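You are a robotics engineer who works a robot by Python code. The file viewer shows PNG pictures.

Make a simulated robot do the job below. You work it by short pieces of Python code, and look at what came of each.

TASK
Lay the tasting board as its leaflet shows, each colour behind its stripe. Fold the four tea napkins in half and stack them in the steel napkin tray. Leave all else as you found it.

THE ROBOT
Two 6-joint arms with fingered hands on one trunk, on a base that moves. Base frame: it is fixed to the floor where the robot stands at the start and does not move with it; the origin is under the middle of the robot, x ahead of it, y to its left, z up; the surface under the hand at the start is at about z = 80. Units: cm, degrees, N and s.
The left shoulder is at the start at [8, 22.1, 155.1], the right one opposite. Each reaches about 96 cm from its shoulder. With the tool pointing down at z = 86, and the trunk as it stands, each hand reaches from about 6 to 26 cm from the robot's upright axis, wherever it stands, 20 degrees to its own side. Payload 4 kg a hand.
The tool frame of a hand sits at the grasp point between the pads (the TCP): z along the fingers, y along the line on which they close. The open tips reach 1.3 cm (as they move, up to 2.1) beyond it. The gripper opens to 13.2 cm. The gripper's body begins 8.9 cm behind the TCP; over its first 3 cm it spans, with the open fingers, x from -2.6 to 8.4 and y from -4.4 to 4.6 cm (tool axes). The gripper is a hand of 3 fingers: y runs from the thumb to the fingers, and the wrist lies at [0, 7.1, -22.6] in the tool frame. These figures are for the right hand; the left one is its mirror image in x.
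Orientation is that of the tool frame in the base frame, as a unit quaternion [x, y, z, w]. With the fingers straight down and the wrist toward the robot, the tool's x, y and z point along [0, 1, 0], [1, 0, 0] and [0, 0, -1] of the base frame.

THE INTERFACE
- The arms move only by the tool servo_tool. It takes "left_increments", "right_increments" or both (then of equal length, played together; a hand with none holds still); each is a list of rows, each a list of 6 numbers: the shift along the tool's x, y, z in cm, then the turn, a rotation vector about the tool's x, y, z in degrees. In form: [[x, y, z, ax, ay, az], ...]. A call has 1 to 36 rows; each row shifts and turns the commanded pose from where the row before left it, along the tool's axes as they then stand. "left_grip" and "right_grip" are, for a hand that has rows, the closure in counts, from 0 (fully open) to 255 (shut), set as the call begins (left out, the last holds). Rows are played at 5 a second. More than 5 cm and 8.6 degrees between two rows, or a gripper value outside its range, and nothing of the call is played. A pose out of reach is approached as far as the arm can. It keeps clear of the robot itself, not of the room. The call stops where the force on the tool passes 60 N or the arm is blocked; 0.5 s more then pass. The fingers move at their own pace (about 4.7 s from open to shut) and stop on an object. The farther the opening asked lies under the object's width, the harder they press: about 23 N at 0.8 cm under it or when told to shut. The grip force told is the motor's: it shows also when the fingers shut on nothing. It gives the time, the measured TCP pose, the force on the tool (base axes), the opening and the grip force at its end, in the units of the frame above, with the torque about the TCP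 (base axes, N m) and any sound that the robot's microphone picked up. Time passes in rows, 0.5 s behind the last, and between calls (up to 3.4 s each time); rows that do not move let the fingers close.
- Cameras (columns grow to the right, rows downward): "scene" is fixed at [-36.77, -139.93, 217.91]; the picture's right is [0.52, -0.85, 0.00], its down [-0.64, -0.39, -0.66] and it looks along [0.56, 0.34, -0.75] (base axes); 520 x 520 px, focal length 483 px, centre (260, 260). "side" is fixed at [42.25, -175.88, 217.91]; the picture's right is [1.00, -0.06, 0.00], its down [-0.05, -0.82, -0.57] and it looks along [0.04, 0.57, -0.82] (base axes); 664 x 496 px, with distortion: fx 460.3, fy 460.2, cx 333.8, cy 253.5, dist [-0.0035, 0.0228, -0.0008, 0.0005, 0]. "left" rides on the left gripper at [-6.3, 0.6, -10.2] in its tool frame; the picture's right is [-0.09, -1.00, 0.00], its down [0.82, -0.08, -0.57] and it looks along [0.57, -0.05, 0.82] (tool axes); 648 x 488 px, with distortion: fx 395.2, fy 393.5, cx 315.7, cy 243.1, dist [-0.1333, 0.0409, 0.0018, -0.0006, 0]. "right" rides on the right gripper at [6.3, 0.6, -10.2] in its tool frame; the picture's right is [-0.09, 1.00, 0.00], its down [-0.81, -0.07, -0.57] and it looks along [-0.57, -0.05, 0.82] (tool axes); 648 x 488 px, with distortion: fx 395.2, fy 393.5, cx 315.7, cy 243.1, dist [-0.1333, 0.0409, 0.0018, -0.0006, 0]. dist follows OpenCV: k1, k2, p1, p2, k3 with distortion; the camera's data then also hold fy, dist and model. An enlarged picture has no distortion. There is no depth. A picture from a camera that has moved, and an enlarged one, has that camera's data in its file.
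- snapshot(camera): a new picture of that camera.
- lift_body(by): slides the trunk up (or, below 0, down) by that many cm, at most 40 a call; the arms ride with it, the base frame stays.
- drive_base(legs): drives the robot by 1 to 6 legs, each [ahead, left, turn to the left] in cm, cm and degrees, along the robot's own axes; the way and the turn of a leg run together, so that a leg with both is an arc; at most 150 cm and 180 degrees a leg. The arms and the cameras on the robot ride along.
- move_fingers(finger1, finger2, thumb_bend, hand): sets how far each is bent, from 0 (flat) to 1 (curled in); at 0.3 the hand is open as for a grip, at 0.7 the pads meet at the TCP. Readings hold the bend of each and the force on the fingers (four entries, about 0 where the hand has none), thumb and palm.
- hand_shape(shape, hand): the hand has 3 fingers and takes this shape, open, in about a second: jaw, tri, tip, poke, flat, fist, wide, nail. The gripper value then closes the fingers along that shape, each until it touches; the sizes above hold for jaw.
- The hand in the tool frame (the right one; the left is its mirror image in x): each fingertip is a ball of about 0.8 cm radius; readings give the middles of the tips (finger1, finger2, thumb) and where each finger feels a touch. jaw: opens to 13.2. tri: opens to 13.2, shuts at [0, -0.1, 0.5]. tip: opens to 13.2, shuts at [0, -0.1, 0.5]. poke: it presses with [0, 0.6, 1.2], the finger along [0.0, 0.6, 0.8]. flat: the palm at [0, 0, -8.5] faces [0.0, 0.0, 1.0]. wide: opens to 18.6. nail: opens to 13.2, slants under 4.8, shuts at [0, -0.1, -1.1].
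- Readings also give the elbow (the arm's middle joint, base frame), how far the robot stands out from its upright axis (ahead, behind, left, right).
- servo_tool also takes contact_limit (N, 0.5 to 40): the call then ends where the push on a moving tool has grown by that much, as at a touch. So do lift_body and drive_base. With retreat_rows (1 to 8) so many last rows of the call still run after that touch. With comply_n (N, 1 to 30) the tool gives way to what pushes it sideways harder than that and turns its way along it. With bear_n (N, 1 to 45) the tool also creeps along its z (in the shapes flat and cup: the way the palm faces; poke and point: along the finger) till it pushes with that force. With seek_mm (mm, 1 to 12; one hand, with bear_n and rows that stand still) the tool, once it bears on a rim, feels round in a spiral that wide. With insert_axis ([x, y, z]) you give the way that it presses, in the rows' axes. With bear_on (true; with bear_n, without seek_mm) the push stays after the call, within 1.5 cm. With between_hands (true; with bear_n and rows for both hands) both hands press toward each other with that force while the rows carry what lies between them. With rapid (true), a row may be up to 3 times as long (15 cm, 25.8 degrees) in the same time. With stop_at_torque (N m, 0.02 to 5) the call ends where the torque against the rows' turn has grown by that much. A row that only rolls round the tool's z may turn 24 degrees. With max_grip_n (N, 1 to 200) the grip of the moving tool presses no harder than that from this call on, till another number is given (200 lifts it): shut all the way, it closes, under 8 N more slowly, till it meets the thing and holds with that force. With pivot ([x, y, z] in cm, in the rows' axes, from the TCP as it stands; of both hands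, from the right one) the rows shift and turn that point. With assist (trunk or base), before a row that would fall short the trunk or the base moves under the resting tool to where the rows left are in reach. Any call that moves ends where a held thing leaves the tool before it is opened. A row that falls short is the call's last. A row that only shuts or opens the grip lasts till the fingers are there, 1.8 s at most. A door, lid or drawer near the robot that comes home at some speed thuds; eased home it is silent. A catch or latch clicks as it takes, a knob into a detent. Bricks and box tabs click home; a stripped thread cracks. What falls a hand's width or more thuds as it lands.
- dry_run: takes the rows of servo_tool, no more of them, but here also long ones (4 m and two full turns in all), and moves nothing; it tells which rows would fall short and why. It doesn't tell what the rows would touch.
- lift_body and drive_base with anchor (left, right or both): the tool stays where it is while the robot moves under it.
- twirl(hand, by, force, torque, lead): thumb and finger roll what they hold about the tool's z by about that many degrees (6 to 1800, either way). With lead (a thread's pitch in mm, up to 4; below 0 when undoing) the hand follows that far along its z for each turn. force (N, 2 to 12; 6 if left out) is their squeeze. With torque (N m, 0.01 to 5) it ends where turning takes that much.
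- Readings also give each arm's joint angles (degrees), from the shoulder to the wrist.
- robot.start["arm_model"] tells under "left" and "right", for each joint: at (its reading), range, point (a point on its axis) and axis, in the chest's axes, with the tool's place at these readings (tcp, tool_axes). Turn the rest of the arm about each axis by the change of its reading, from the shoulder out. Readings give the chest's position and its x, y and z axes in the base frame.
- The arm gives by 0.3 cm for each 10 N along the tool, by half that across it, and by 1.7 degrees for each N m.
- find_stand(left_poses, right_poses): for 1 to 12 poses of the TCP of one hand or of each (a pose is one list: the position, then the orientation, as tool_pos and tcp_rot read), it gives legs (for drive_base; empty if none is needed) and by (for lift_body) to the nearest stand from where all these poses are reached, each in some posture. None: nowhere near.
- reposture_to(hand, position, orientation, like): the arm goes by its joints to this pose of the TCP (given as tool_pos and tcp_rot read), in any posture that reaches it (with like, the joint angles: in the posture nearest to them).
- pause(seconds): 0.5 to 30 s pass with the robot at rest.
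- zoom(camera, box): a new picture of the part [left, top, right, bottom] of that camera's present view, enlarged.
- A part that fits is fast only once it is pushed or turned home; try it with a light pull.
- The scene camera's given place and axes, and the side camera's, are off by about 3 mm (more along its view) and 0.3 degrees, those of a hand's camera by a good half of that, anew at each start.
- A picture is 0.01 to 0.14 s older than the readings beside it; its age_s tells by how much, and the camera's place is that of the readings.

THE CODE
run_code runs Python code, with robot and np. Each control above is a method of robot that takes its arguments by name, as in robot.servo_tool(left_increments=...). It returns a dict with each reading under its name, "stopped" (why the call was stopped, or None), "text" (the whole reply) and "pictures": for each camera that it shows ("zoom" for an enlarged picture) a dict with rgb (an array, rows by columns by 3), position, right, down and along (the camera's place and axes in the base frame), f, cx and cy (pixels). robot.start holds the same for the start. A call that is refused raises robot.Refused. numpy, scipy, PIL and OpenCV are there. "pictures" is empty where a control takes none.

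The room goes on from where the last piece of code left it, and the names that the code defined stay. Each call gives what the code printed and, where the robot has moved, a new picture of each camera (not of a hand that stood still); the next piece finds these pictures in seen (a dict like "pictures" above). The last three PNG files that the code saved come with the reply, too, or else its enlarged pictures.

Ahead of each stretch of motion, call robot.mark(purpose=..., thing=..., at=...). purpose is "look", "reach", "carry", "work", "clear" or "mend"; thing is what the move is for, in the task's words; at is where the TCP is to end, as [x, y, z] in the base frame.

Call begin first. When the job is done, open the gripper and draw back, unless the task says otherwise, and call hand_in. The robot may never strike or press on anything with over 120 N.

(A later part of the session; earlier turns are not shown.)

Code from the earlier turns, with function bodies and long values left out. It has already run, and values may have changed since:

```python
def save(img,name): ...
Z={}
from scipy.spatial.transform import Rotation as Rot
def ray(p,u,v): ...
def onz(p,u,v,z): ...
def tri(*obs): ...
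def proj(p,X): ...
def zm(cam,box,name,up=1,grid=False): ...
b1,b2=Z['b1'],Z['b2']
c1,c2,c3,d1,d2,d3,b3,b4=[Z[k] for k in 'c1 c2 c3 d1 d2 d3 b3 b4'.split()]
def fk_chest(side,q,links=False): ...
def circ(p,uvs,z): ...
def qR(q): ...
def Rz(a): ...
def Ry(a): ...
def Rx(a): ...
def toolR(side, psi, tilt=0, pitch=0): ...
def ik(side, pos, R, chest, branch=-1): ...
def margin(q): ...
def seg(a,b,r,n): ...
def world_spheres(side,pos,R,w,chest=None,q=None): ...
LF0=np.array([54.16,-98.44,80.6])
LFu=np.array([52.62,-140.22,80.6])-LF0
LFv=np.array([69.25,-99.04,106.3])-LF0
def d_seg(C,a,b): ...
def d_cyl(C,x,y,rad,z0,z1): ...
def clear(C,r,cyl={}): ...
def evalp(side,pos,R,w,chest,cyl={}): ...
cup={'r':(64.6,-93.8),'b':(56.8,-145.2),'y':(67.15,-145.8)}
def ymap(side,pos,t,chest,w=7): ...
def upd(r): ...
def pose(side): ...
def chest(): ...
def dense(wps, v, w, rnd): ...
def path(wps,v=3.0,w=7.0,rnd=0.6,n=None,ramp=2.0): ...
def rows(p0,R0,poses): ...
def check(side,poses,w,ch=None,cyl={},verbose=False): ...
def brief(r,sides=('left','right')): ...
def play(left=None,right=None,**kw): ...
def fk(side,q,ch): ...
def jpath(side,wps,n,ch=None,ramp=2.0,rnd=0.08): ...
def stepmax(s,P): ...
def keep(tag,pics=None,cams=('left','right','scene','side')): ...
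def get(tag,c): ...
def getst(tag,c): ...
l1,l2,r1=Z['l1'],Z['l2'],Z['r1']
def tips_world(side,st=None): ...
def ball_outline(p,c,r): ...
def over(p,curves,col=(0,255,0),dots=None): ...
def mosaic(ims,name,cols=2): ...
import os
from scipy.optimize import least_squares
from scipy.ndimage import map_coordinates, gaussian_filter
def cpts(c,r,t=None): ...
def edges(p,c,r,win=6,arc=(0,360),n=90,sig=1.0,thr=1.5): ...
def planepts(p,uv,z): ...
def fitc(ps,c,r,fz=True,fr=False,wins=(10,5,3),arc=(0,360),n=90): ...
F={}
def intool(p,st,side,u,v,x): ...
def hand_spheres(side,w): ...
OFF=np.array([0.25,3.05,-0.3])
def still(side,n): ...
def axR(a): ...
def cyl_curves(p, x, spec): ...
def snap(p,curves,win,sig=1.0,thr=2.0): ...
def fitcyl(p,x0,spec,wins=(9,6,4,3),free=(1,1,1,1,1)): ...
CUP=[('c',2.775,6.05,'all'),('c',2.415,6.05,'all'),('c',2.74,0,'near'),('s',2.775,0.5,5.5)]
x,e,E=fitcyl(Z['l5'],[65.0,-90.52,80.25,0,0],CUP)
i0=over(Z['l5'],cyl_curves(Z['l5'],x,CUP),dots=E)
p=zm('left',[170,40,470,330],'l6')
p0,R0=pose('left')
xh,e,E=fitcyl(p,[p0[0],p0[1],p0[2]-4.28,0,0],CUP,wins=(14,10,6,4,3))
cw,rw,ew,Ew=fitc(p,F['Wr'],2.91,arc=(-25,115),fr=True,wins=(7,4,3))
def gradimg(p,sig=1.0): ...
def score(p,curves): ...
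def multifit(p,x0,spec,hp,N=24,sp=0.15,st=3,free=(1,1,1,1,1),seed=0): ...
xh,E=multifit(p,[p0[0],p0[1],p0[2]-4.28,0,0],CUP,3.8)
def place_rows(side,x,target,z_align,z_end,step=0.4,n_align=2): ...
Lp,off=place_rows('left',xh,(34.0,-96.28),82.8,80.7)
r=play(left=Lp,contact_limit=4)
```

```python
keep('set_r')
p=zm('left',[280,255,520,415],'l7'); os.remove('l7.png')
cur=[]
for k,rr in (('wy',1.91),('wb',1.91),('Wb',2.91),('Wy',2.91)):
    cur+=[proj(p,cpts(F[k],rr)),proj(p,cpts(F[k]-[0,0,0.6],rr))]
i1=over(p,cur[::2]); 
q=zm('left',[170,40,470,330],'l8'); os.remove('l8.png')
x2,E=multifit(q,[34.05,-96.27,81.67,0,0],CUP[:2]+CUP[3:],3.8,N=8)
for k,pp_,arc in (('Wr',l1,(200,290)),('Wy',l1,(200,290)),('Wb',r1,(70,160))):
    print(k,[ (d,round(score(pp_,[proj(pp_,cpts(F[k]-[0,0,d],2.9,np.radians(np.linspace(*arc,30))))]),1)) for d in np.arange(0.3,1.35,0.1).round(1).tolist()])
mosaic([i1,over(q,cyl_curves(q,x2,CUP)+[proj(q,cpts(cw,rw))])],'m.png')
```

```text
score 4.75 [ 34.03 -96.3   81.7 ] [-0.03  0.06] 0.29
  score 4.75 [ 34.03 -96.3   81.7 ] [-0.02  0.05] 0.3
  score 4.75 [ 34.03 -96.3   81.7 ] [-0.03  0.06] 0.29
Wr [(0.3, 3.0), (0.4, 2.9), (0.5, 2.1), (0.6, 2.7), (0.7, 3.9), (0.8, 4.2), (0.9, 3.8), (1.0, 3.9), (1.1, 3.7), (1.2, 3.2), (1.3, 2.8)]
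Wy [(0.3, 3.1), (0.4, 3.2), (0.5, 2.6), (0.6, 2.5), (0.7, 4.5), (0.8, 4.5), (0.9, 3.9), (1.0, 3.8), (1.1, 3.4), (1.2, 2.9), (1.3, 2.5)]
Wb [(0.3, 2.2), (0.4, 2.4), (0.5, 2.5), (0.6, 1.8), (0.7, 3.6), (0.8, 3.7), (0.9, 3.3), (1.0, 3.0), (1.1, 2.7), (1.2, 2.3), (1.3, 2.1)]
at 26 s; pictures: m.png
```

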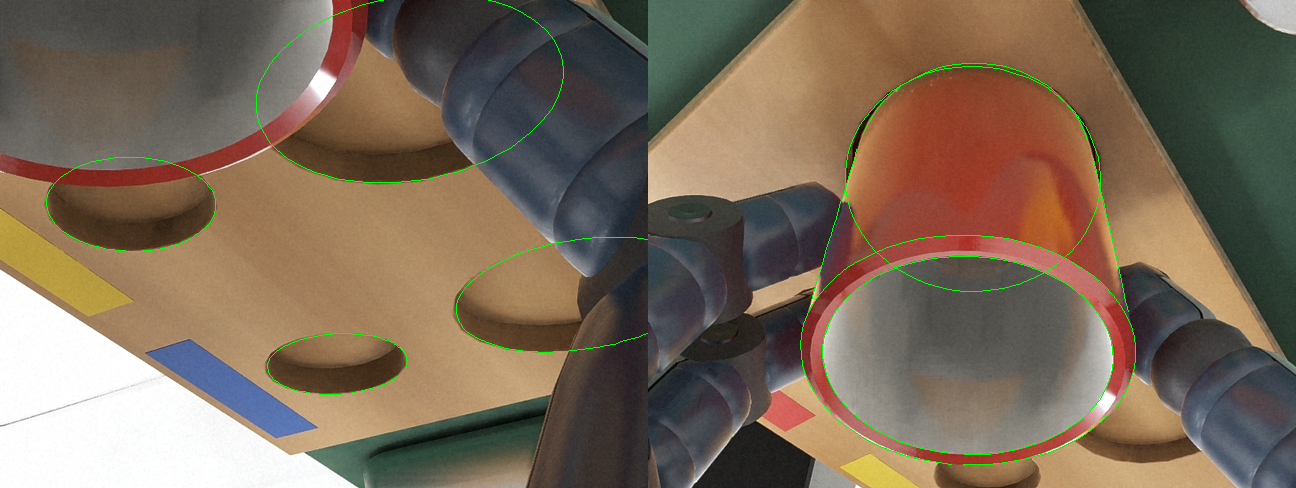

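```python
pz=zm('right',[70,0,230,100],'r2')
ps=zm('side',[350,390,460,472],'c4')
# correct the side camera into my present frame with the wells and the red cup
sc_fix={}
def fixcam(p,corr):
    q=dict(p); q.pop('_g',None); Rm=Rot.from_rotvec(corr[3:]).as_matrix(); q['position']=p['position']+corr[:3]
    for k in ('right','down','along'): q[k]=Rm@p[k]
    return q
obs=[(b2,(307.5,115),F['Wr']),(b2,(303,240),F['Wy']),(b2,(298.5,375.5),F['Wb']),(b2,(213,116),F['wr']),(b2,(205,241),F['wy']),(b2,(196.5,377),F['wb']),
 (b4,(295,107),(51.98,-89.49,82.6)),(b4,(274,257),(49.49,-102.16,82.6)),(b4,(262,468),(47.5,-118.22,82.6)),(b4,(332,186),(54.4,-95.42,80.5))]
f=lambda c:np.r_[np.concatenate([proj(fixcam(p,c),X)[0]-uv for p,uv,X in obs]),(c[:3]-[0.2,3,0])/[1,1,.4],c[3:]/0.008]
cs=least_squares(f,np.zeros(6)).x; print(cs[:3],np.degrees(cs[3:]),np.abs(f(cs)).max())
c2f=fixcam(c2,cs)
for k,c0 in (('b',(57.1,-142.3)),('y',(67.5,-143))):
    x,E=multifit(c2f,[*c0,80.25,0,0],CUP,3,N=6,free=(1,1,0,0,0)); cup[k]=x[:2]
print(cup,'leaf corner',onz(c2f,75,197,80.5),'rear edge',onz(c2f,473,190,80.25),onz(c2f,503,441,80.25))
x,E=multifit(pz,[*cup['b'],80.25,0,0],CUP,3,N=6,free=(1,1,0,0,0))
over(pz,cyl_curves(pz,x,CUP),dots=E).save('r2.png')
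```

```text
[ 0.39  3.24 -0.47] [-0.18  0.09  0.03] 1.1785367329046472
  score 4.66 [  57.06 -142.12   80.25] [-0.  0.] 0.74
  score 4.66 [  57.06 -142.12   80.25] [-0.  0.] 0.73
  score 4.66 [  57.06 -142.12   80.25] [-0.  0.] 0.73
  score 5.29 [  67.4  -142.76   80.25] [-0.  0.] 0.79
  score 5.29 [  67.4  -142.76   80.25] [-0.  0.] 0.77
  score 5.29 [  67.4  -142.76   80.25] [-0.  0.] 0.77
{'r': (64.6, -93.8), 'b': array([  57.06, -142.12]), 'y': array([  67.4 , -142.76])} leaf corner [  52.89 -137.15   80.5 ] rear edge [  72.   -137.94   80.25] [  71.37 -149.07   80.25]
  score 1.60 [  57.29 -142.12   80.25] [ 0. -0.] 0.24
  score 0.71 [  56.95 -141.97   80.25] [-0. -0.] 0.91
  score 0.69 [  57.18 -141.77   80.25] [0. 0.] 0.75
at 26 s; pictures: c4.png, r2.png
```

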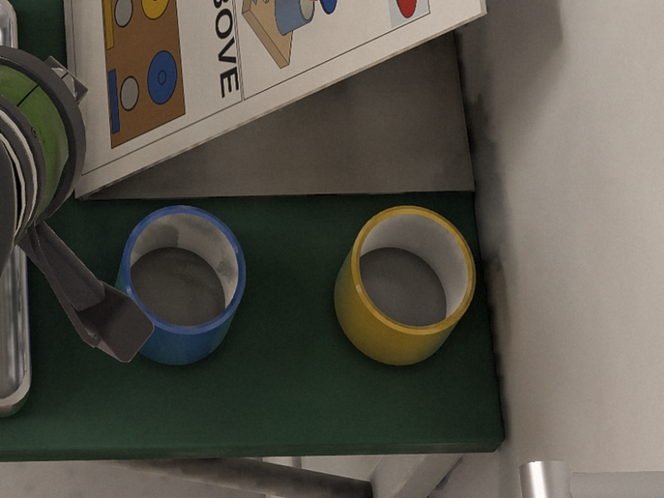

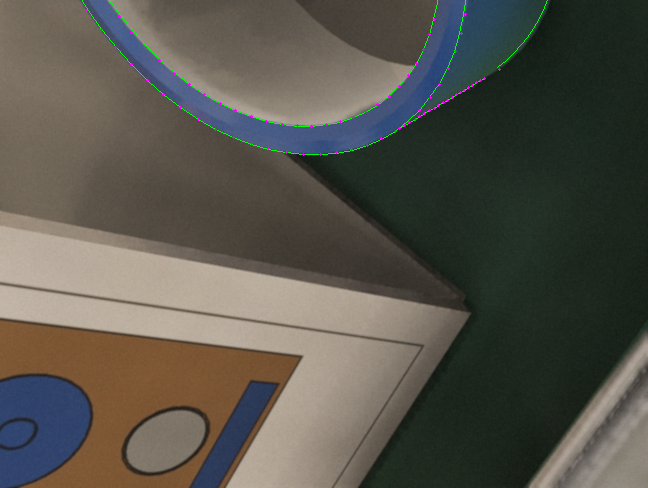

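```python
cup['b']=np.array([57.22,-142.12])
CY={'cup_r':(34.03,-96.28,2.8,81,87.6),'cup_y':(*cup['y'],2.8,80,86.3)}
p0,R0=pose('left'); Wt=np.array([50.5,-89,93.]); Rw=toolR('left',125,0)
Lp=still('left',4)+path([(p0,R0),(p0+[0,0,6],R0),(Wt,Rw)],v=2.8,rnd=0.6)
check('left',Lp[4:],8.0,cyl=CY)
G=np.array([*cup['b'],84.6]); Rg=toolR('right',-150,-10)
Rp=path([pose('right'),(G-Rg[:,2]*8.5,Rg),(G,Rg)],v=2.4,rnd=0.9)
check('right',Rp,8.3,cyl=CY)
robot.mark(purpose='clear',thing='red cup',at=Wt.tolist())
r=play(left=Lp,left_grip=100)
if r['stopped'] is None:
    robot.mark(purpose='reach',thing='blue cup',at=G.tolist())
    r=play(right=Rp)
```

```text
left 11 rows; joint margin 29.7 at 8; clearance -0.4 (cup_r) at 0; max dq 4
right 12 rows; joint margin 17.8 at 0; clearance 1.4 (cup_y) at 11; max dq 5
t 30.7 stopped: None
left [50.46, -88.96, 92.98] F [-0.4, -0.2, -0.1] T [0.01, -0.07, 0.01] w 7.97 g 0.0 q [11.8, 4.1, 0.0, 98.5, 36.4, -85.9, 115.1]
chest [-0.82, -114.29, 149.08] [-1.21, -114.39, 0.8] []
t 33.5 stopped: None
right [57.19, -142.13, 84.61] F [-0.3, -0.5, 0.3] T [0.09, -0.03, 0.0] w 8.31 g 0.0 q [16.5, 15.6, 0.0, 69.0, 37.6, -65.0, 127.6]
chest [-0.78, -114.3, 149.08] [-1.21, -114.39, 0.8] []
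at 34 s; pictures: scene, right, left, side
```

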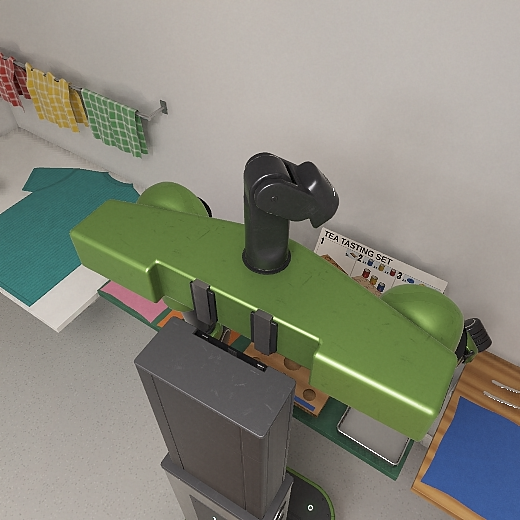

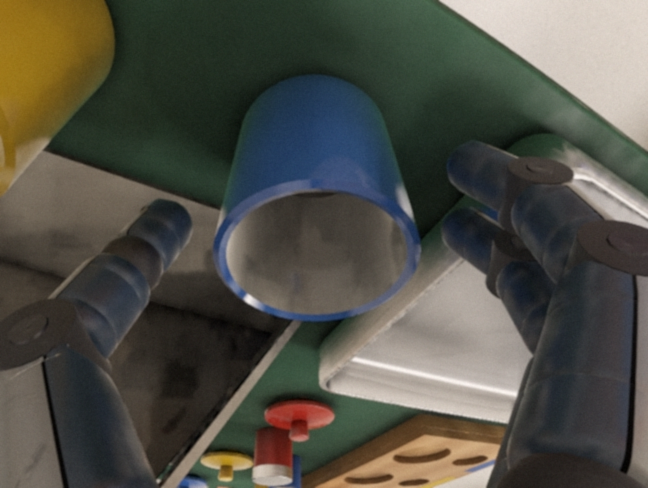

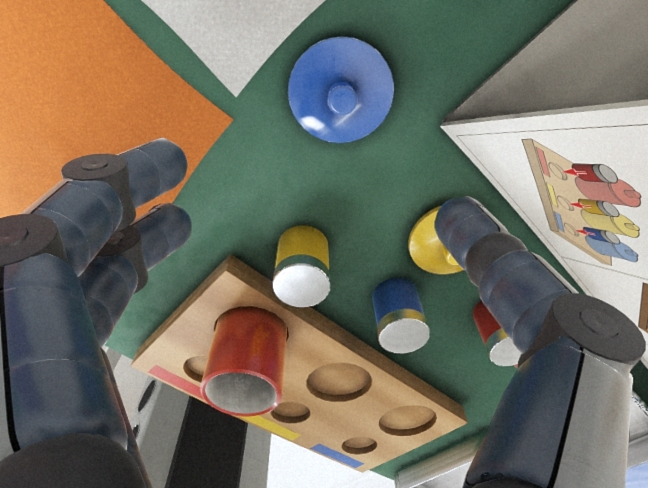

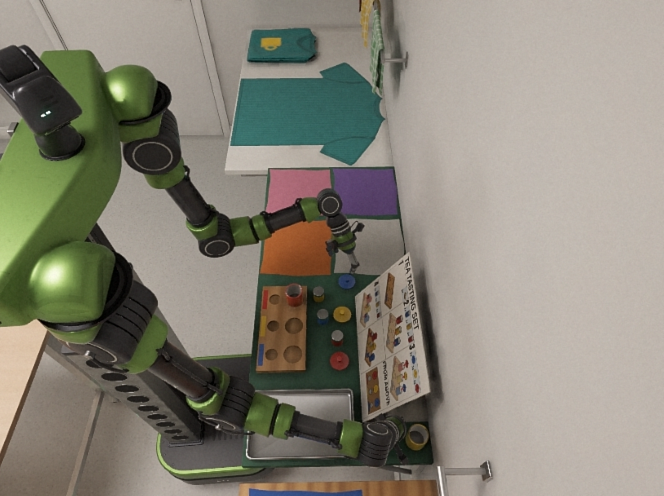

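```python
def clear(C0,r,cyl={}):
    C=C0-OFF; D={}
    D['wall']=(76.3+(C[:,1]+36.7)*0.0415-C[:,0]-r).min()
    u=np.clip((C-LF0)@LFu/(LFu@LFu),0,1); v=np.clip((C-LF0)@LFv/(LFv@LFv),0,1)
    D['leaf']=(np.linalg.norm(C-LF0-u[:,None]*LFu-v[:,None]*LFv,axis=1)-r-0.2).min()
    D['railL']=(np.minimum(d_seg(C,[68.2,-31,125],[72,60,125]),d_seg(C,[68.2,-32,125],[76,-32,125])-1)-r-1).min()
    D['railR']=(np.minimum(d_seg(C,[63.5,-160,123],[60,-240,123]),d_seg(C,[63.5,-161,123],[72,-161,123])-1)-r-1.5).min()
    for k,c in cyl.items(): D[k]=(d_cyl(C0,*c)-r).min()
    return D
keep('g_b')
p=zm('right',[170,50,470,330],'r3'); os.remove('r3.png')
xb,E=multifit(p,[*cup['b'],80.25,0,0],CUP,3,N=6)
py=zm('right',[0,0,180,200],'r4'); os.remove('r4.png')
xy_,E=multifit(py,[*cup['y'],80.25,0,0],CUP,3,N=8,free=(1,1,0,0,0))
over(py,cyl_curves(py,xy_,CUP),dots=E).save('m.png')
p0,R0=pose('right'); Rp_=toolR('right',-105,-10); H=np.array([F['Wb'][0],F['Wb'][1],87.7])
Rp=path([(p0,R0),(p0+[-1,-1,6],R0),((47,-139.5,91.5),toolR('right',-135,-10)),(H+[2,-3,3.6],Rp_),(H,Rp_)],v=2.7,rnd=0.7)
check('right',Rp,5.2,cyl=CY); print(stepmax('right',Rp))
def objclear(poses,r,z0,z1,cyl={}):
    D=[clear(np.array([[p[0],p[1],p[2]+z] for z in np.linspace(z0,z1,5)]),np.full(5,r),cyl) for p,_ in poses]
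    return {k:round(float(min(d[k] for d in D)),1) for k in D[0]}
print(objclear(Rp,2.8,-3,1.7,CY))
```

```text
score 4.32 [  57.33 -142.29   80.54] [-0.11 -0.1 ] 0.27
  score 4.32 [  57.33 -142.29   80.54] [-0.11 -0.1 ] 0.27
  score 4.32 [  57.33 -142.29   80.54] [-0.11 -0.1 ] 0.26
  score 0.83 [  67.5  -143.     80.25] [-0. -0.] 0.38
  score 0.47 [  67.41 -142.43   80.25] [0. 0.] 1.03
  score 0.43 [  67.38 -142.71   80.25] [-0.  0.] 1.1
right 19 rows; joint margin 27.9 at 9; clearance 1.5 (leaf) at 3; max dq 6
(np.float64(2.65), np.float64(3.97))
{'wall': 12.2, 'leaf': 1.9, 'railL': 95.3, 'railR': 30.1, 'cup_r': 13.9, 'cup_y': 4.7}
at 34 s; pictures: m.png
```

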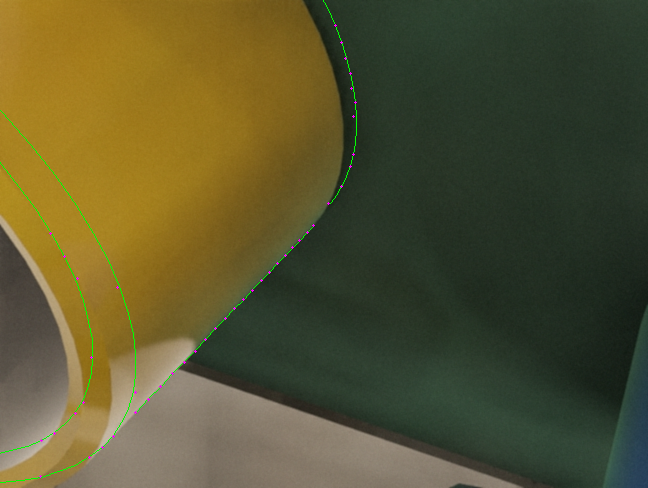

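```python
xy_,E=multifit(py,[*cup['y'],80.54,0,0],CUP,3,N=12,free=(1,1,0,0,0))
r=upd(robot.servo_tool(right_increments=[[0]*6]*2,right_grip=255,max_grip_n=15)); brief(r,['right']); print(r['right_fingertips'],r['right_finger forces'])
if 4.3<r['right_width']<5.6:
    robot.mark(purpose='carry',thing='blue cup',at=[H[0],H[1],85.8])
    r=play(right=Rp); print(r['right_finger forces'])
```

```text
score 1.37 [  67.57 -142.88   80.54] [-0.  0.] 0.79
  score 1.37 [  67.57 -142.88   80.54] [-0.  0.] 0.71
  score 0.53 [  67.48 -142.66   80.54] [-0.  0.] 0.63
t 35.8 stopped: None
right [57.2, -142.13, 84.61] F [-0.2, -0.5, 0.2] T [0.08, -0.02, 0.0] w 4.93 g 14.9 q [16.5, 15.5, 0.0, 69.1, 37.6, -64.9, 127.6]
chest [-0.78, -114.31, 149.08] [-1.21, -114.39, 0.8] []
[[1.18, 3.2, 0.53], [-1.21, 3.22, 0.51], [-0.03, -3.23, 0.39]] [7.5, 6.6, 0.0, 0.1, 14.0, 0.0]
t 40.0 stopped: None
right [33.31, -115.68, 87.71] F [0.3, -0.2, -1.5] T [0.06, 0.08, 0.01] w 4.87 g 14.9 q [-23.6, -11.5, 0.0, 105.1, 36.9, -74.9, 129.5]
chest [-0.89, -114.23, 149.08] [-1.22, -114.39, 0.8] []
[7.4, 6.4, 0.0, 0.0, 13.8, 0.0]
at 40 s; pictures: scene, right, side
```

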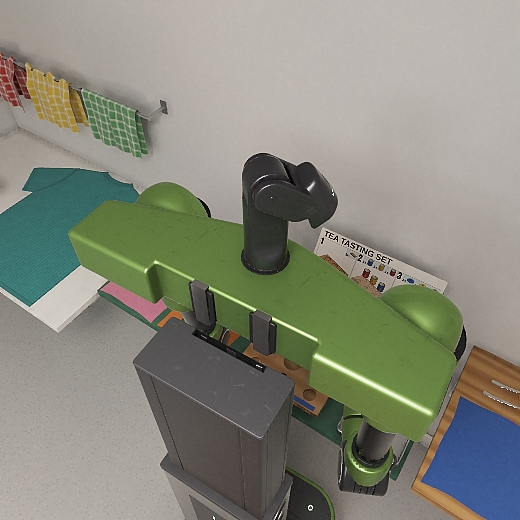

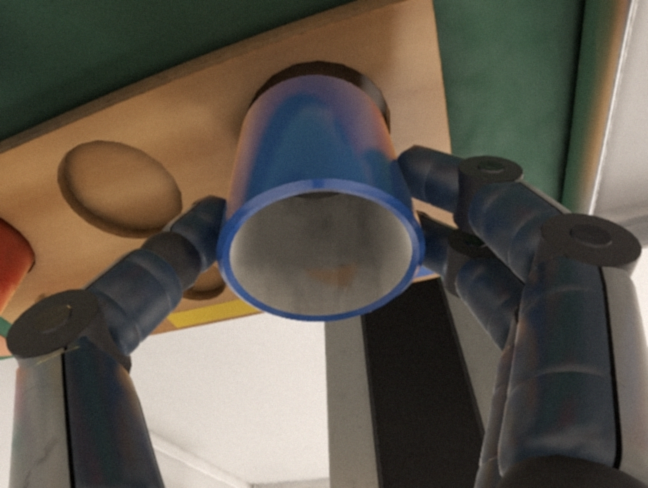

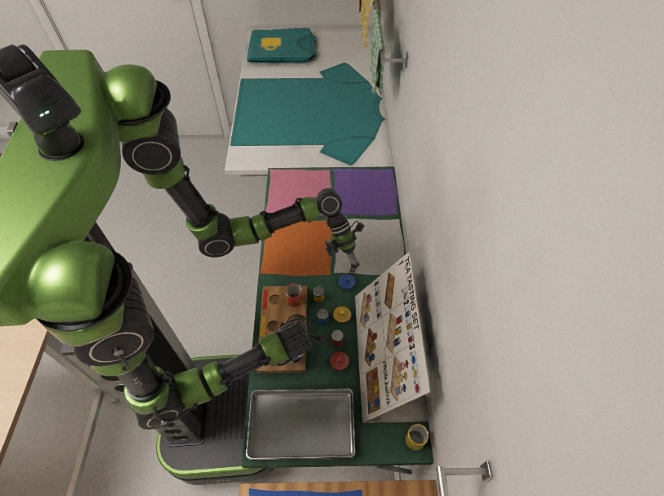

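```python
keep('hov_b')
p=zm('right',[170,40,470,330],'r5'); os.remove('r5.png'); q=zm('right',[30,110,230,270],'r6'); os.remove('r6.png')
p0,R0=pose('right')
xh,E=multifit(p,[p0[0],p0[1],p0[2]-4.1,0,0],CUP,3.8)
cy_,ry_,e,Ey=fitc(q,F['Wy'],2.91,wins=(12,6,3)); print('Wy free r',cy_,ry_,e)
cy_,ry_,e,Ey=fitc(q,cy_,2.91,fz=False,fr=True,wins=(4,3)); print('Wy free z',cy_,ry_,e)
cw,rw,ew,Ew=fitc(p,[*F['Wb'][:2],cy_[2]],2.91,arc=(-80,50),fr=True,wins=(12,6,3)); print('well',cw,ew,F['Wb'])
mosaic([over(p,cyl_curves(p,xh,CUP)+[proj(p,cpts(cw,rw))],dots=list(E)+list(Ew[0])),over(q,[proj(q,cpts(cy_,ry_))],dots=Ey[0])],'m.png')
```

```text
score 4.43 [  33.52 -115.78   83.7 ] [ 1.04 -0.29] 0.29
  score 4.43 [  33.52 -115.78   83.7 ] [ 1.04 -0.29] 0.28
  score 4.43 [  33.52 -115.78   83.7 ] [ 1.03 -0.29] 0.3
Wy free r [  33.62 -106.03   82.2 ] 2.938420427751709 0.010096323615548908
Wy free z [  33.7  -106.15   82.35] 2.91 0.01033504996000989
well [  33.28 -115.9    82.35] 0.009770381185475241 [  33.21 -115.75   82.18]
at 40 s; pictures: m.png
```

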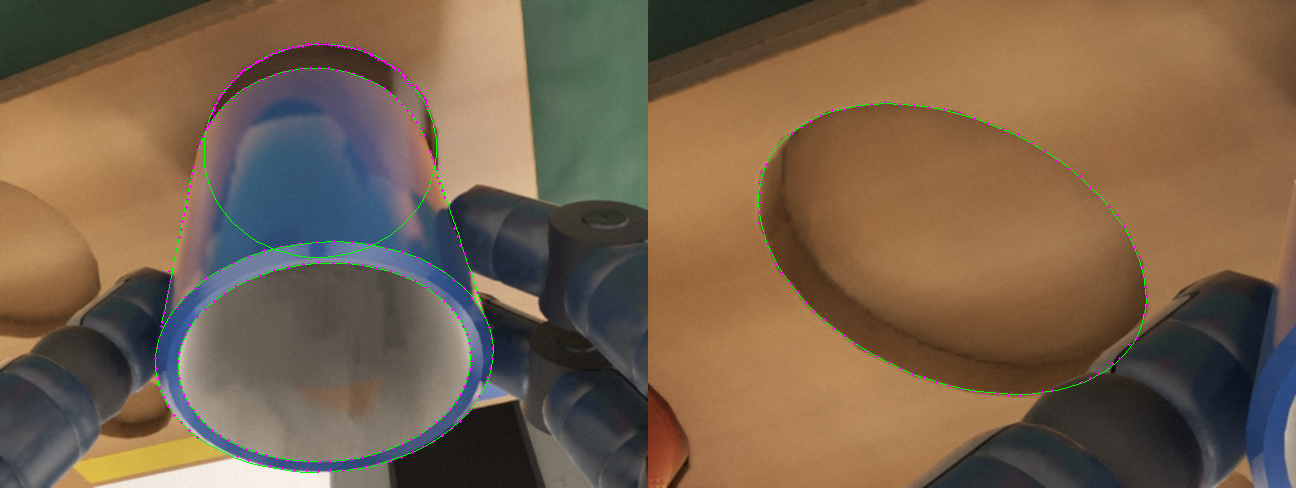

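```python
Rp,off=place_rows('right',xh,(33.28,-115.88),82.9,80.9)
r=play(right=Rp,contact_limit=4); print('cup base',pose('right')[0]-off, r['right_finger forces'])
```

```text
t 41.9 stopped: stopped in row 7 (right hand): the force on the tool changed by as much as was asked; the commanded pose now lies on the row's line, as far along as the tool got
right [33.11, -115.7, 85.96] F [-0.3, 0.6, -0.5] T [-0.06, 0.02, 0.02] w 4.9 g 15.4 q [-24.2, -11.2, 0.0, 102.2, 36.4, -72.9, 128.7]
chest [-0.86, -114.22, 149.07] [-1.22, -114.39, 0.8] []
cup base [  33.3  -115.87   81.95] [7.7, 7.2, 0.0, 0.0, 14.4, 0.0]
at 42 s; pictures: scene, right, side
```

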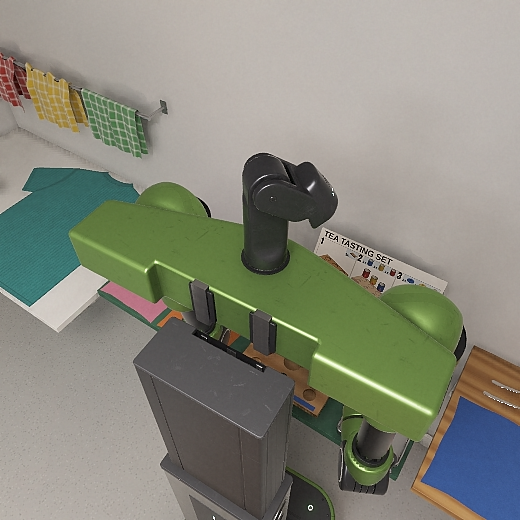

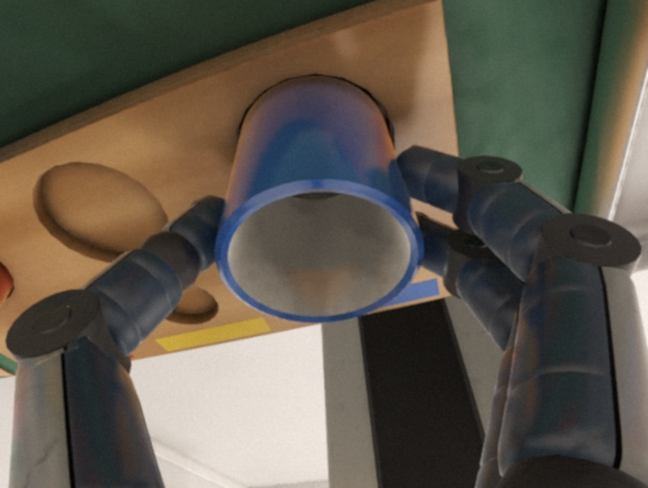

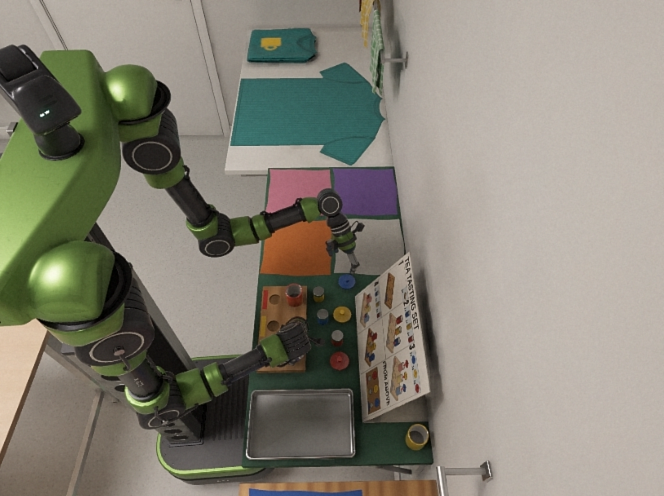

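```python
cup['y']=np.array([67.52,-142.82]); CY={'cup_r':(34.03,-96.28,2.8,81,87.7),'cup_b':(33.25,-115.8,2.8,81,87.8)}
res=[]
for t in range(10,61,5):
    for ps in range(-110,-44,5):
        for pit in (0,5,10):
            R=toolR('right',ps,t,pit); G=np.array([*cup['y'],84.6]); m,c,k,q=evalp('right',G,R,7.2,chest(),CY)
            C,rr=world_spheres('right',G,R,7.2); D=clear(C,rr); tb=(C[:,2]-rr-80.4).min()
            m2=margin(ik('right',np.array([33.6,-106,86]),R,chest()))
            res.append((round(min(c,tb),2),ps,t,pit,k,round(float(m),0),round(float(m2)),round(float(D['wall']),1),round(float(D['leaf']),1)))
res.sort(reverse=True)
for pit in (0,5,10):
    for a in [a for a in res if a[3]==pit][:7]: print(a)
```

```text
(np.float64(1.6), -80, 60, 0, 'wall', 18.0, 0, 1.6, 1.9)
(np.float64(1.54), -80, 55, 0, 'wall', 22.0, 0, 1.5, 1.8)
(np.float64(1.49), -80, 50, 0, 'wall', 25.0, 3, 1.5, 1.8)
(np.float64(1.45), -80, 45, 0, 'wall', 26.0, 9, 1.4, 1.8)
(np.float64(1.42), -85, 60, 0, 'leaf', 24.0, 7, 2.0, 1.4)
(np.float64(1.41), -80, 40, 0, 'wall', 26.0, 15, 1.4, 1.7)
(np.float64(1.39), -80, 35, 0, 'wall', 25.0, 22, 1.4, 1.5)
(np.float64(1.65), -85, 60, 5, 'wall', 16.0, -1, 1.6, 1.9)
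(np.float64(1.6), -85, 55, 5, 'wall', 20.0, -3, 1.6, 1.9)
(np.float64(1.57), -85, 50, 5, 'wall', 23.0, 0, 1.6, 1.9)
(np.float64(1.55), -85, 45, 5, 'wall', 24.0, 5, 1.5, 2.0)
(np.float64(1.55), -85, 30, 5, 'wall', 20.0, 24, 1.5, 1.8)
(np.float64(1.55), -90, 60, 5, 'leaf', 22.0, 7, 2.0, 1.6)
(np.float64(1.54), -85, 40, 5, 'wall', 24.0, 11, 1.5, 2.0)
(np.float64(1.61), -90, 60, 10, 'wall', 13.0, 0, 1.7, 2.0)
(np.float64(1.61), -95, 60, 10, 'leaf', 20.0, 8, 2.1, 1.6)
(np.float64(1.57), -90, 55, 10, 'wall', 18.0, -4, 1.7, 2.0)
(np.float64(1.57), -90, 30, 10, 'wall', 17.0, 19, 1.7, 2.3)
(np.float64(1.57), -95, 55, 10, 'leaf', 24.0, 4, 2.0, 1.7)
(np.float64(1.57), -95, 30, 10, 'leaf', 23.0, 16, 2.0, 1.8)
(np.float64(1.54), -90, 50, 10, 'wall', 20.0, -3, 1.7, 2.1)
at 42 s; pictures: none, as the robot has not moved
```

```python
Rg=toolR('right',-82,33,1); G=np.array([*cup['y'],84.15])-Rg@[0,0,0.5]; PG=G-Rg[:,2]*8+[0,-1.0,0]
p0,R0=pose('right')
Ra=still('right',4)+path([(p0,R0),(p0+[0,-0.3,6],R0),((49,-139,94),toolR('right',-88,20)),(PG,Rg)],v=3.0,rnd=0.8)
check('right',Ra[4:],7.6,cyl=CY); print(stepmax('right',Ra)); check('right',path([(PG,Rg),(G,Rg)],v=1.5),7.6)
robot.mark(purpose='clear',thing='blue cup',at=(p0+[0,0,6]).tolist())
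k=8
r=play(right=Ra[:k],right_grip=107) if False else None
robot.mark(purpose='reach',thing='yellow cup',at=G.tolist())
r=upd(robot.servo_tool(right_increments=[[0]*6],right_grip=107)) if False else None
print(np.array([p for p,_ in Ra]))
```

```text
right 19 rows; joint margin 19.3 at 12; clearance 0.1 (leaf) at 16; max dq 7
(np.float64(2.9), np.float64(3.59))
right 8 rows; joint margin 25.8 at 7; clearance 0.0 (leaf) at 2; max dq 5
[[  33.11 -115.7    85.96]
 [  33.11 -115.7    85.96]
 [  33.11 -115.7    85.96]
 [  33.11 -115.7    85.96]
 [  33.12 -115.74   86.68]
 [  33.17 -115.93   88.75]
 [  33.6  -116.65   90.96]
 [  34.73 -118.34   92.01]
 [  36.29 -120.6    92.36]
 [  37.93 -122.97   92.58]
 [  39.57 -125.36   92.79]
 [  41.22 -127.74   93.  ]
 [  42.86 -130.12   93.21]
 [  44.51 -132.5    93.42]
 [  46.16 -134.87   93.63]
 [  47.88 -137.15   93.78]
 [  49.93 -139.     93.71]
 [  52.38 -140.32   93.33]
 [  55.01 -141.42   92.83]
 [  57.66 -142.48   92.31]
 [  60.31 -143.55   91.79]
 [  62.29 -144.34   91.41]
 [  62.96 -144.61   91.28]]
at 42 s; pictures: none, as the robot has not moved
```

```python
from scipy.optimize import minimize
CYy={'cup_y':(*cup['y'],2.78,80,86.5)}
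def pclear(poses,w,cyl):
    out=[]
    for p,R in poses:
        C,rr=world_spheres('right',p,R,w); D=clear(C,rr,cyl); out.append((min(D['wall'],D['leaf']),D['cup_y']))
    return np.array(out)
def mk(x):
    R1=toolR('right',-82+x[6]*10,33,1); R2=toolR('right',-82+x[7]*10,33,1)
    return [(G+x[:3],R1),(G+x[3:6],R2),(G,Rg)]
def cost(x):
    if np.linalg.norm(x[:3])<7.5: x=x.copy(); x[:3]*=7.5/np.linalg.norm(x[:3])
    c=pclear(path(mk(x),v=0.5,w=2,rnd=1.0,ramp=0.1),7.6,CYy); return -min(c[:,0].min(),c[:,1].min()+0.35)+0.01*np.abs(x[6:]).sum()
best=None
for x0 in ([-3,-3.5,6,0,-0.5,3.3,0,0],[-7,-2.5,2,-3,-0.8,0.5,0.5,0.3],[-5,-3,5,-1.5,-0.6,2.5,0,0],[-7,-3,1,-3.5,-1.2,0,1.5,1]):
    s=minimize(cost,x0,method='Nelder-Mead',options=dict(maxfev=350,initial_simplex=np.vstack([x0,np.array(x0)+0.7*np.eye(8)]))); print(round(s.fun,2),s.x)
    if best is None or s.fun<best.fun: best=s
print(pclear(path(mk(best.x),v=0.8,w=2,rnd=1.0,ramp=0.1),7.6,CYy).T)
```

```text
-1.24 [-2.43 -5.36  6.87 -0.18 -0.11  3.09  0.24  1.03]
-1.26 [-2.86 -3.18  3.5  -2.47 -0.6  -0.66  0.    0.86]
-1.23 [-3.84 -4.38  5.13 -1.55 -0.56  1.51 -0.    1.4 ]
-1.27 [-6.03 -3.66  0.04 -0.71 -0.08  1.35 -0.    0.4 ]
[[2.22 1.88 1.61 1.42 1.34 1.37 1.32 1.32 1.52 1.64 1.46]
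 [2.58 2.13 1.73 1.4  1.15 0.98 0.91 0.92 0.95 0.94 0.92]]
at 42 s; pictures: none, as the robot has not moved
```

```python
PG=G+[-7.5,-4.4,3.0]
p0,R0=pose('right')
Ra=still('right',4)+path([(p0,R0),(p0+[0,-0.3,6],R0),((48,-141,92.5),toolR('right',-88,20)),(PG,Rg)],v=3.0,rnd=0.8)
check('right',Ra[4:],7.6,cyl={**CY,**CYy}); print(stepmax('right',Ra))
print([round(float((lambda C,r:(C[:,2]-r).min())(*world_spheres('right',p,R,7.6))),1) for p,R in Ra])
robot.mark(purpose='reach',thing='yellow cup',at=G.tolist())
r=play(right=Ra,right_grip=107)
```

```text
right 19 rows; joint margin 18.7 at 12; clearance 0.8 (cup_b) at 1; max dq 7
(np.float64(2.9), np.float64(3.46))
[84.4, 84.4, 84.4, 84.4, 85.1, 87.2, 89.3, 90.3, 90.5, 90.6, 90.6, 90.6, 90.6, 90.6, 90.6, 90.6, 90.4, 89.6, 88.6, 87.6, 86.5, 85.7, 85.5]
t 48.0 stopped: None
right [59.85, -147.21, 87.66] F [0.4, -0.9, 1.1] T [0.05, 0.05, 0.11] w 7.44 g 0.2 q [26.6, 13.3, 0.0, 71.7, 50.6, -88.2, 40.0]
chest [-0.81, -114.32, 149.08] [-1.22, -114.39, 0.8] []
at 48 s; pictures: scene, right, side
```

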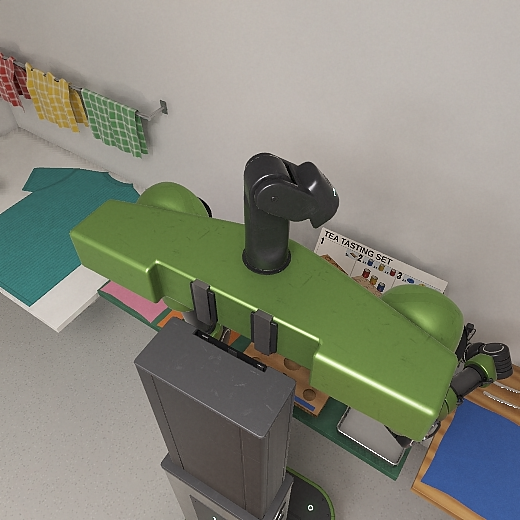

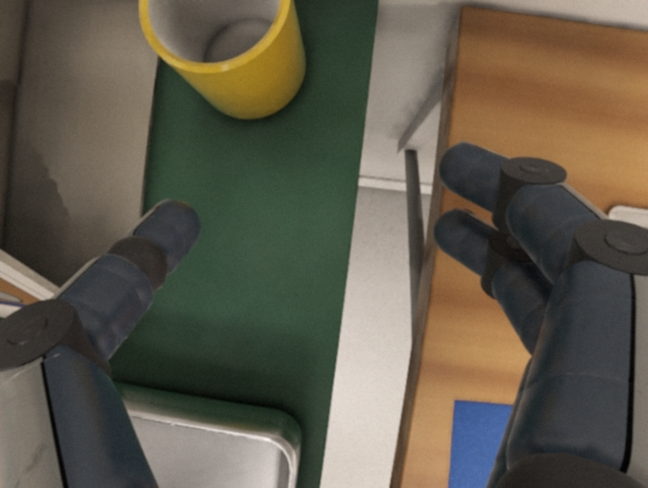

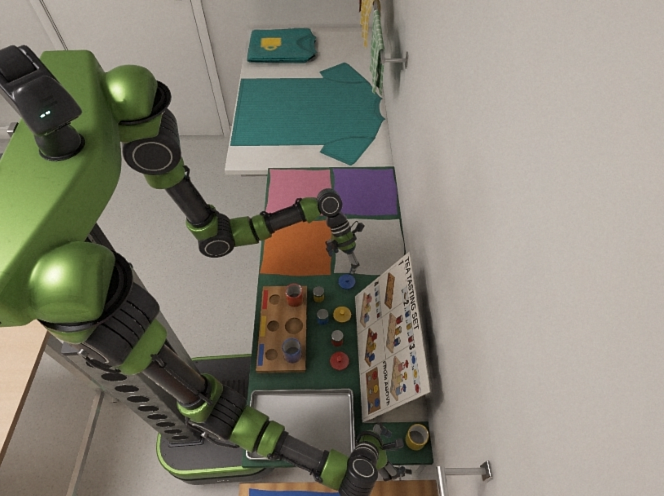

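```python
keep('pg_y')
p=zm('right',[120,0,330,150],'r7'); os.remove('r7.png')
xy_,E=multifit(p,[*cup['y'],80.5,0,0],CUP,3,N=10,free=(1,1,1,0,0))
pw=seen['right']
edge=[LF0+LFu+OFF+LFv*t for t in np.linspace(0,0.45,12)]
mosaic([over(p,cyl_curves(p,xy_,CUP),dots=E),over(pw,[proj(pw,edge)])],'m.png')
cup['y']=xy_[:2]-[0.08,-0.03]; CYy={'cup_y':(*cup['y'],2.78,80,86.5)}
G=np.array([*cup['y'],84.2])-Rg@[0,0,0.5]
for W1,W2 in (([-3.5,-2.1,1.5],[-0.9,-0.15,0.9]),([-3.5,-1.8,1.0],[-1.2,-0.3,0.4]),([-3,-1.6,1.5],[-0.9,-0.15,0.9])):
    P=path([pose('right'),(G+W1,toolR('right',-78,33,1)),(G+W2,toolR('right',-78,33,1)),(G,Rg)],v=1.2,w=3,rnd=0.7); print(pclear(P,7.45,CYy).T)
```

```text
score 2.88 [  67.53 -142.96   80.56] [-0.  0.] 0.49
  score 2.88 [  67.53 -142.96   80.56] [-0.  0.] 0.48
  score 2.88 [  67.53 -142.96   80.56] [-0.  0.] 0.48
[[3.13 2.79 2.34 1.81 1.39 1.28 1.39 1.66 1.7  1.57]
 [4.15 3.47 2.64 1.91 1.32 0.95 0.85 0.86 0.84 0.85]]
[[3.13 2.76 2.29 1.73 1.31 1.27 1.46 1.74 1.72 1.57]
 [4.16 3.54 2.8  2.15 1.6  1.18 0.95 0.85 0.83 0.85]]
[[3.12 2.74 2.24 1.66 1.22 1.18 1.35 1.65 1.69 1.57]
 [4.15 3.48 2.67 1.96 1.39 1.02 0.88 0.86 0.84 0.85]]
at 48 s; pictures: m.png
```

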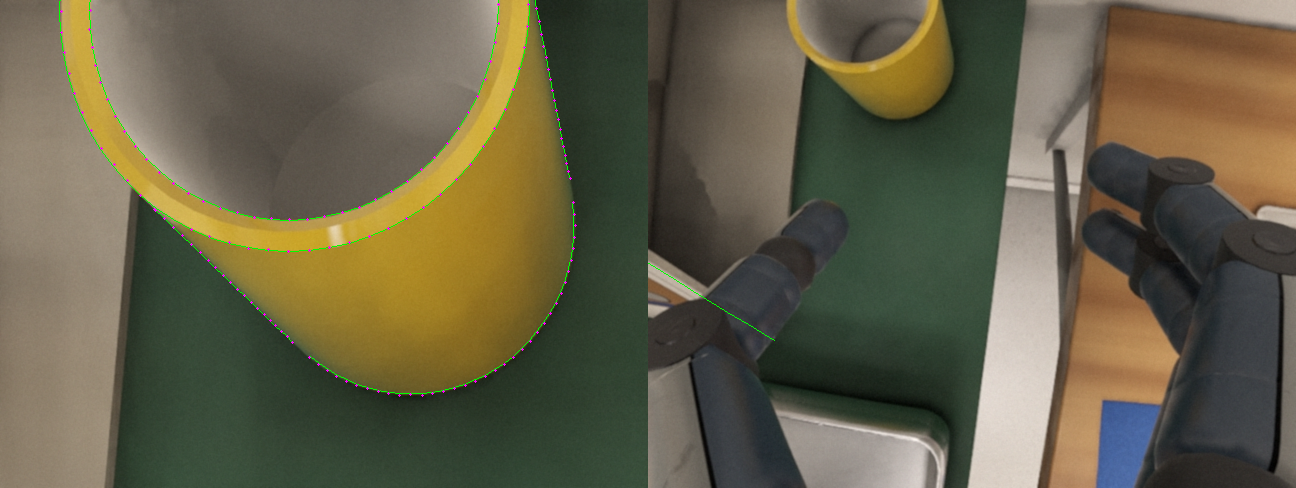

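```python
P=path([pose('right'),(G+[-3.5,-1.9,1.1],toolR('right',-78,33,1)),(G+[-1.2,-0.3,0.5],toolR('right',-79,33,1)),(G,Rg)],v=1.2,w=3,rnd=0.7)
r=play(right=P,contact_limit=6); print(r['right_finger forces'])
```

```text
t 52.3 stopped: None
right [67.24, -142.99, 84.56] F [0.3, -1.0, 0.9] T [0.07, 0.01, 0.11] w 7.44 g 0.1 q [18.7, 25.2, 0.0, 48.5, 52.7, -74.9, 36.3]
chest [-0.74, -114.32, 149.08] [-1.21, -114.39, 0.8] []
[0.0, 0.0, 0.0, 0.1, 0.1, 0.0]
at 52 s; pictures: scene, right, side
```

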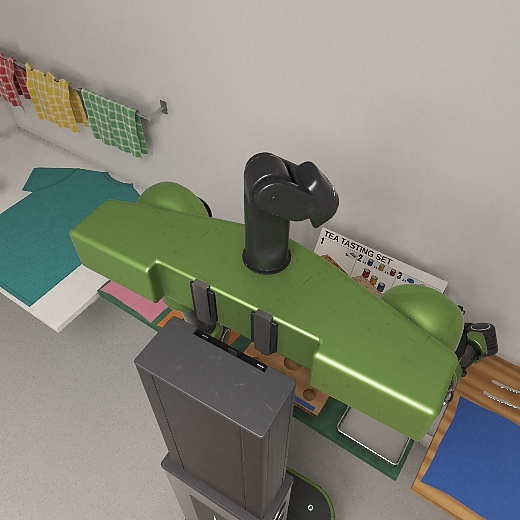

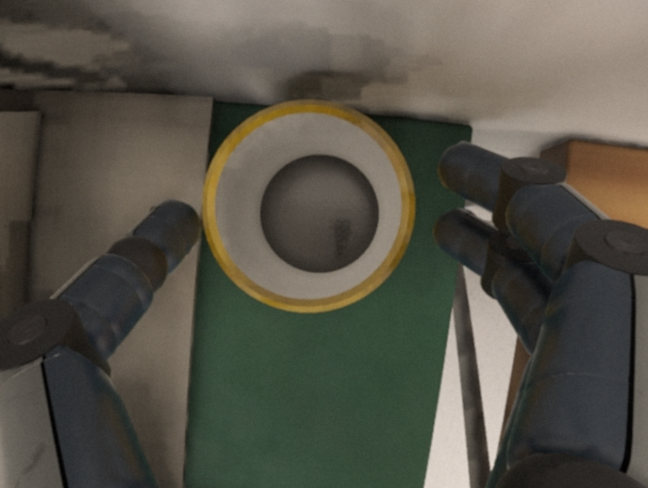

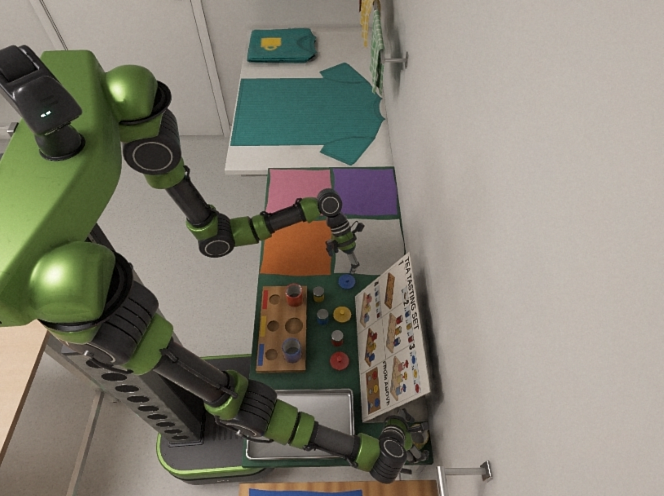

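```python
keep('g_y')
p0,R0=pose('right')
for ps in (-130,-120,-110,-100,-90,-80,-70,-60,-50):
    R=toolR('right',ps,33,1); print(ps,evalp('right',np.array([33.7,-106.1,85.5])-R@[0,0,0.5],R,7.0,chest(),CY)[:3])
for ps in (-115,-60):
    Rp_=toolR('right',ps,33,1); H=np.array([33.68,-106.1,87.6])-Rp_@[0,0,0.5]
    Rp=path([(p0,R0),(p0+[-2.5,-1.6,2.0],R0),(p0+[-9,-3.5,5],R0),((47,-139.5,92.5),toolR('right',(-82+ps)/2,33,1)),(H+[5,-4,6],Rp_),(H+[0.5,0,4],Rp_),(H,Rp_)],v=2.6,rnd=0.6)
    check('right',Rp,5.0,cyl=CY); print(stepmax('right',Rp),objclear(Rp,2.8,-1.3,1.7,CY))
```

```text
-130 (np.float64(14.660103272046229), np.float64(0.992835276256463), 'cup_r')
-120 (np.float64(4.524697808924685), np.float64(0.5187729725864572), 'cup_r')
-110 (np.float64(-7.073274345736621), np.float64(0.3847506782479382), 'cup_r')
-100 (np.float64(11.723369153197808), np.float64(0.47867482374048054), 'cup_r')
-90 (np.float64(20.993758111693495), np.float64(0.3911520145370204), 'cup_b')
-80 (np.float64(23.50961938807548), np.float64(0.10187370962279951), 'cup_b')
-70 (np.float64(30.932128396122216), np.float64(-0.34439675880574505), 'cup_b')
-60 (np.float64(41.10865696262263), np.float64(-0.3056830418384533), 'cup_b')
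-50 (np.float64(47.2443447471107), np.float64(-0.07085952950200625), 'cup_b')
right 28 rows; joint margin -7.8 at 25; clearance 1.3 (leaf) at 2; max dq 357
(np.float64(2.53), np.float64(3.06)) {'wall': 2.4, 'leaf': 4.5, 'railL': 85.4, 'railR': 28.9, 'cup_r': 4.1, 'cup_b': 3.2}
right 28 rows; joint margin 12.7 at 10; clearance 0.9 (cup_b) at 27; max dq 8
(np.float64(2.52), np.float64(2.06)) {'wall': 2.4, 'leaf': 4.5, 'railL': 85.6, 'railR': 28.9, 'cup_r': 4.4, 'cup_b': 3.2}
at 52 s; pictures: none, as the robot has not moved
```

```python
Rp_=toolR('right',-92,33,1); H=np.array([33.68,-106.1,87.6])-Rp_@[0,0,0.5]
r=upd(robot.servo_tool(right_increments=[[0]*6]*2,right_grip=255,max_grip_n=15)); brief(r,['right']); print(r['right_fingertips'],r['right_finger forces'])
p0,R0=pose('right')
Rp=path([(p0,R0),(p0+[-2.5,-1.6,2.0],R0),(p0+[-9,-3.0,5],R0),((47,-138,92.5),toolR('right',-84,33,1)),(H+[5,-4,6],Rp_),(H+[0.5,0,4],Rp_),(H,Rp_)],v=2.7,rnd=0.6)
check('right',Rp,5.0,cyl=CY); print(objclear(Rp,2.8,-1.3,1.7,CY))
if 4.3<r['right_width']<5.6:
    robot.mark(purpose='carry',thing='yellow cup',at=[H[0],H[1],86])
    r=play(right=Rp); print(r['right_finger forces'])
```

```text
t 54.0 stopped: None
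right [67.21, -142.97, 84.55] F [0.3, -0.8, 0.6] T [0.08, -0.01, 0.11] w 4.99 g 15.0 q [18.7, 25.2, 0.0, 48.6, 52.7, -74.9, 36.3]
chest [-0.75, -114.31, 149.08] [-1.21, -114.39, 0.8] []
[[1.21, 3.32, 0.53], [-1.22, 3.32, 0.51], [0.03, -3.25, 0.27]] [6.9, 6.9, 0.0, 0.0, 13.7, 0.1]
right 26 rows; joint margin 24.2 at 6; clearance 1.2 (leaf) at 2; max dq 9
{'wall': 2.5, 'leaf': 3.7, 'railL': 85.6, 'railR': 29.1, 'cup_r': 4.2, 'cup_b': 3.3}
t 59.8 stopped: None
right [33.3, -106.12, 88.07] F [1.3, -0.8, -1.1] T [0.08, 0.06, 0.16] w 4.96 g 14.5 q [-58.7, -17.1, 0.0, 104.6, -4.5, -36.6, 141.1]
chest [-0.92, -114.22, 149.08] [-1.22, -114.39, 0.8] []
[6.9, 7.4, 0.1, 0.0, 14.1, 0.0]
at 60 s; pictures: scene, right, side
```

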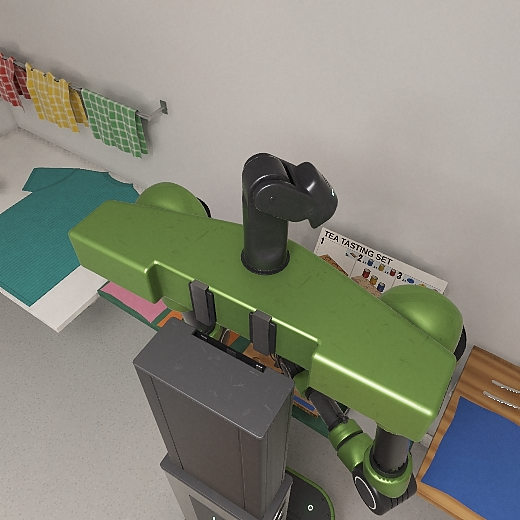

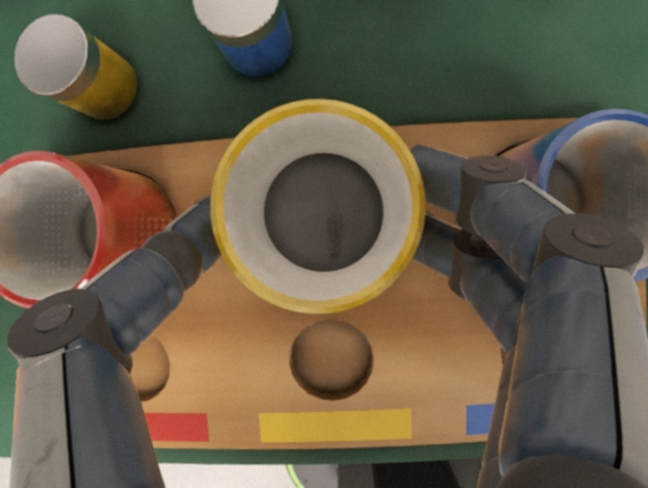

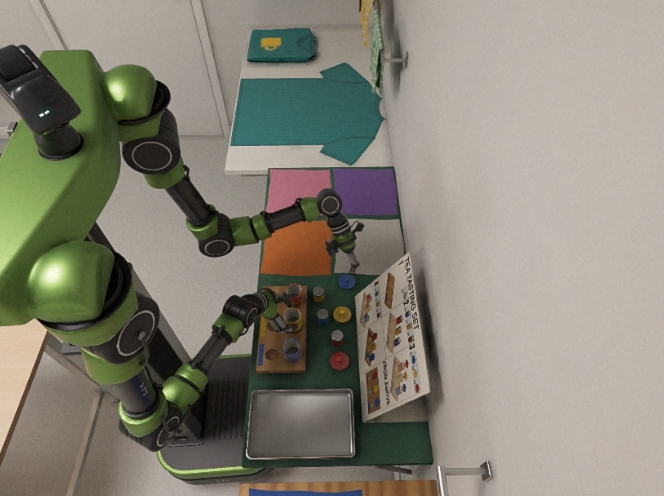

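```python
keep('hov_y')
pg=get('g_y','right')
for hf in (0.2,0.4,0.6):
    print(hf); spec=CUP[:2]+[('c',2.415,hf,'all')]; x,e,E=fitcyl(pg,[67.53,-142.96,80.56,0,0],spec,wins=(6,4,3)); print(x[:3],np.degrees(x[3:]),e)
CUPT=CUP[:2]+[('c',2.415,0.45,'all')]
p=zm('right',[170,80,470,320],'r8'); os.remove('r8.png'); q=zm('right',[240,300,440,460],'r9'); os.remove('r9.png')
p0,R0=pose('right')
xh,E=multifit(p,[33.68,-106.1,84.0,0,0],CUPT,3.8,N=16)
cs_,rs_,e,Es=fitc(q,[*F['wy'][:2],82.35],1.91,wins=(12,6,3)); print('wy',cs_,rs_,e,F['wy'],'-> Wy',cs_+F['Wy']-F['wy'])
mosaic([over(p,cyl_curves(p,xh,CUPT),dots=list(E)),over(q,[proj(q,cpts(cs_,rs_))],dots=Es[0])],'m.png')
```

```text
0.2
[  67.62 -142.89   80.57] [0.12 0.2 ] 0.3004907640881527
0.4
[  67.7  -142.93   80.57] [-0.35 -0.7 ] 0.18189291319583528
0.6
[  67.55 -142.83   80.54] [0.71 0.87] 0.2813517243005864
  score 3.68 [  33.68 -106.17   84.13] [ 1.65 -0.18] 0.46
  score 3.08 [  33.76 -106.22   83.76] [-0.68 -3.5 ] 0.22
  score 2.28 [  33.67 -106.21   84.15] [-2.37  0.81] 0.58
wy [  27.   -105.82   82.35] 1.9331798782253002 0.010017136203568588 [  26.96 -105.7    82.22] -> Wy [  33.68 -106.08   82.33]
at 60 s; pictures: m.png
```

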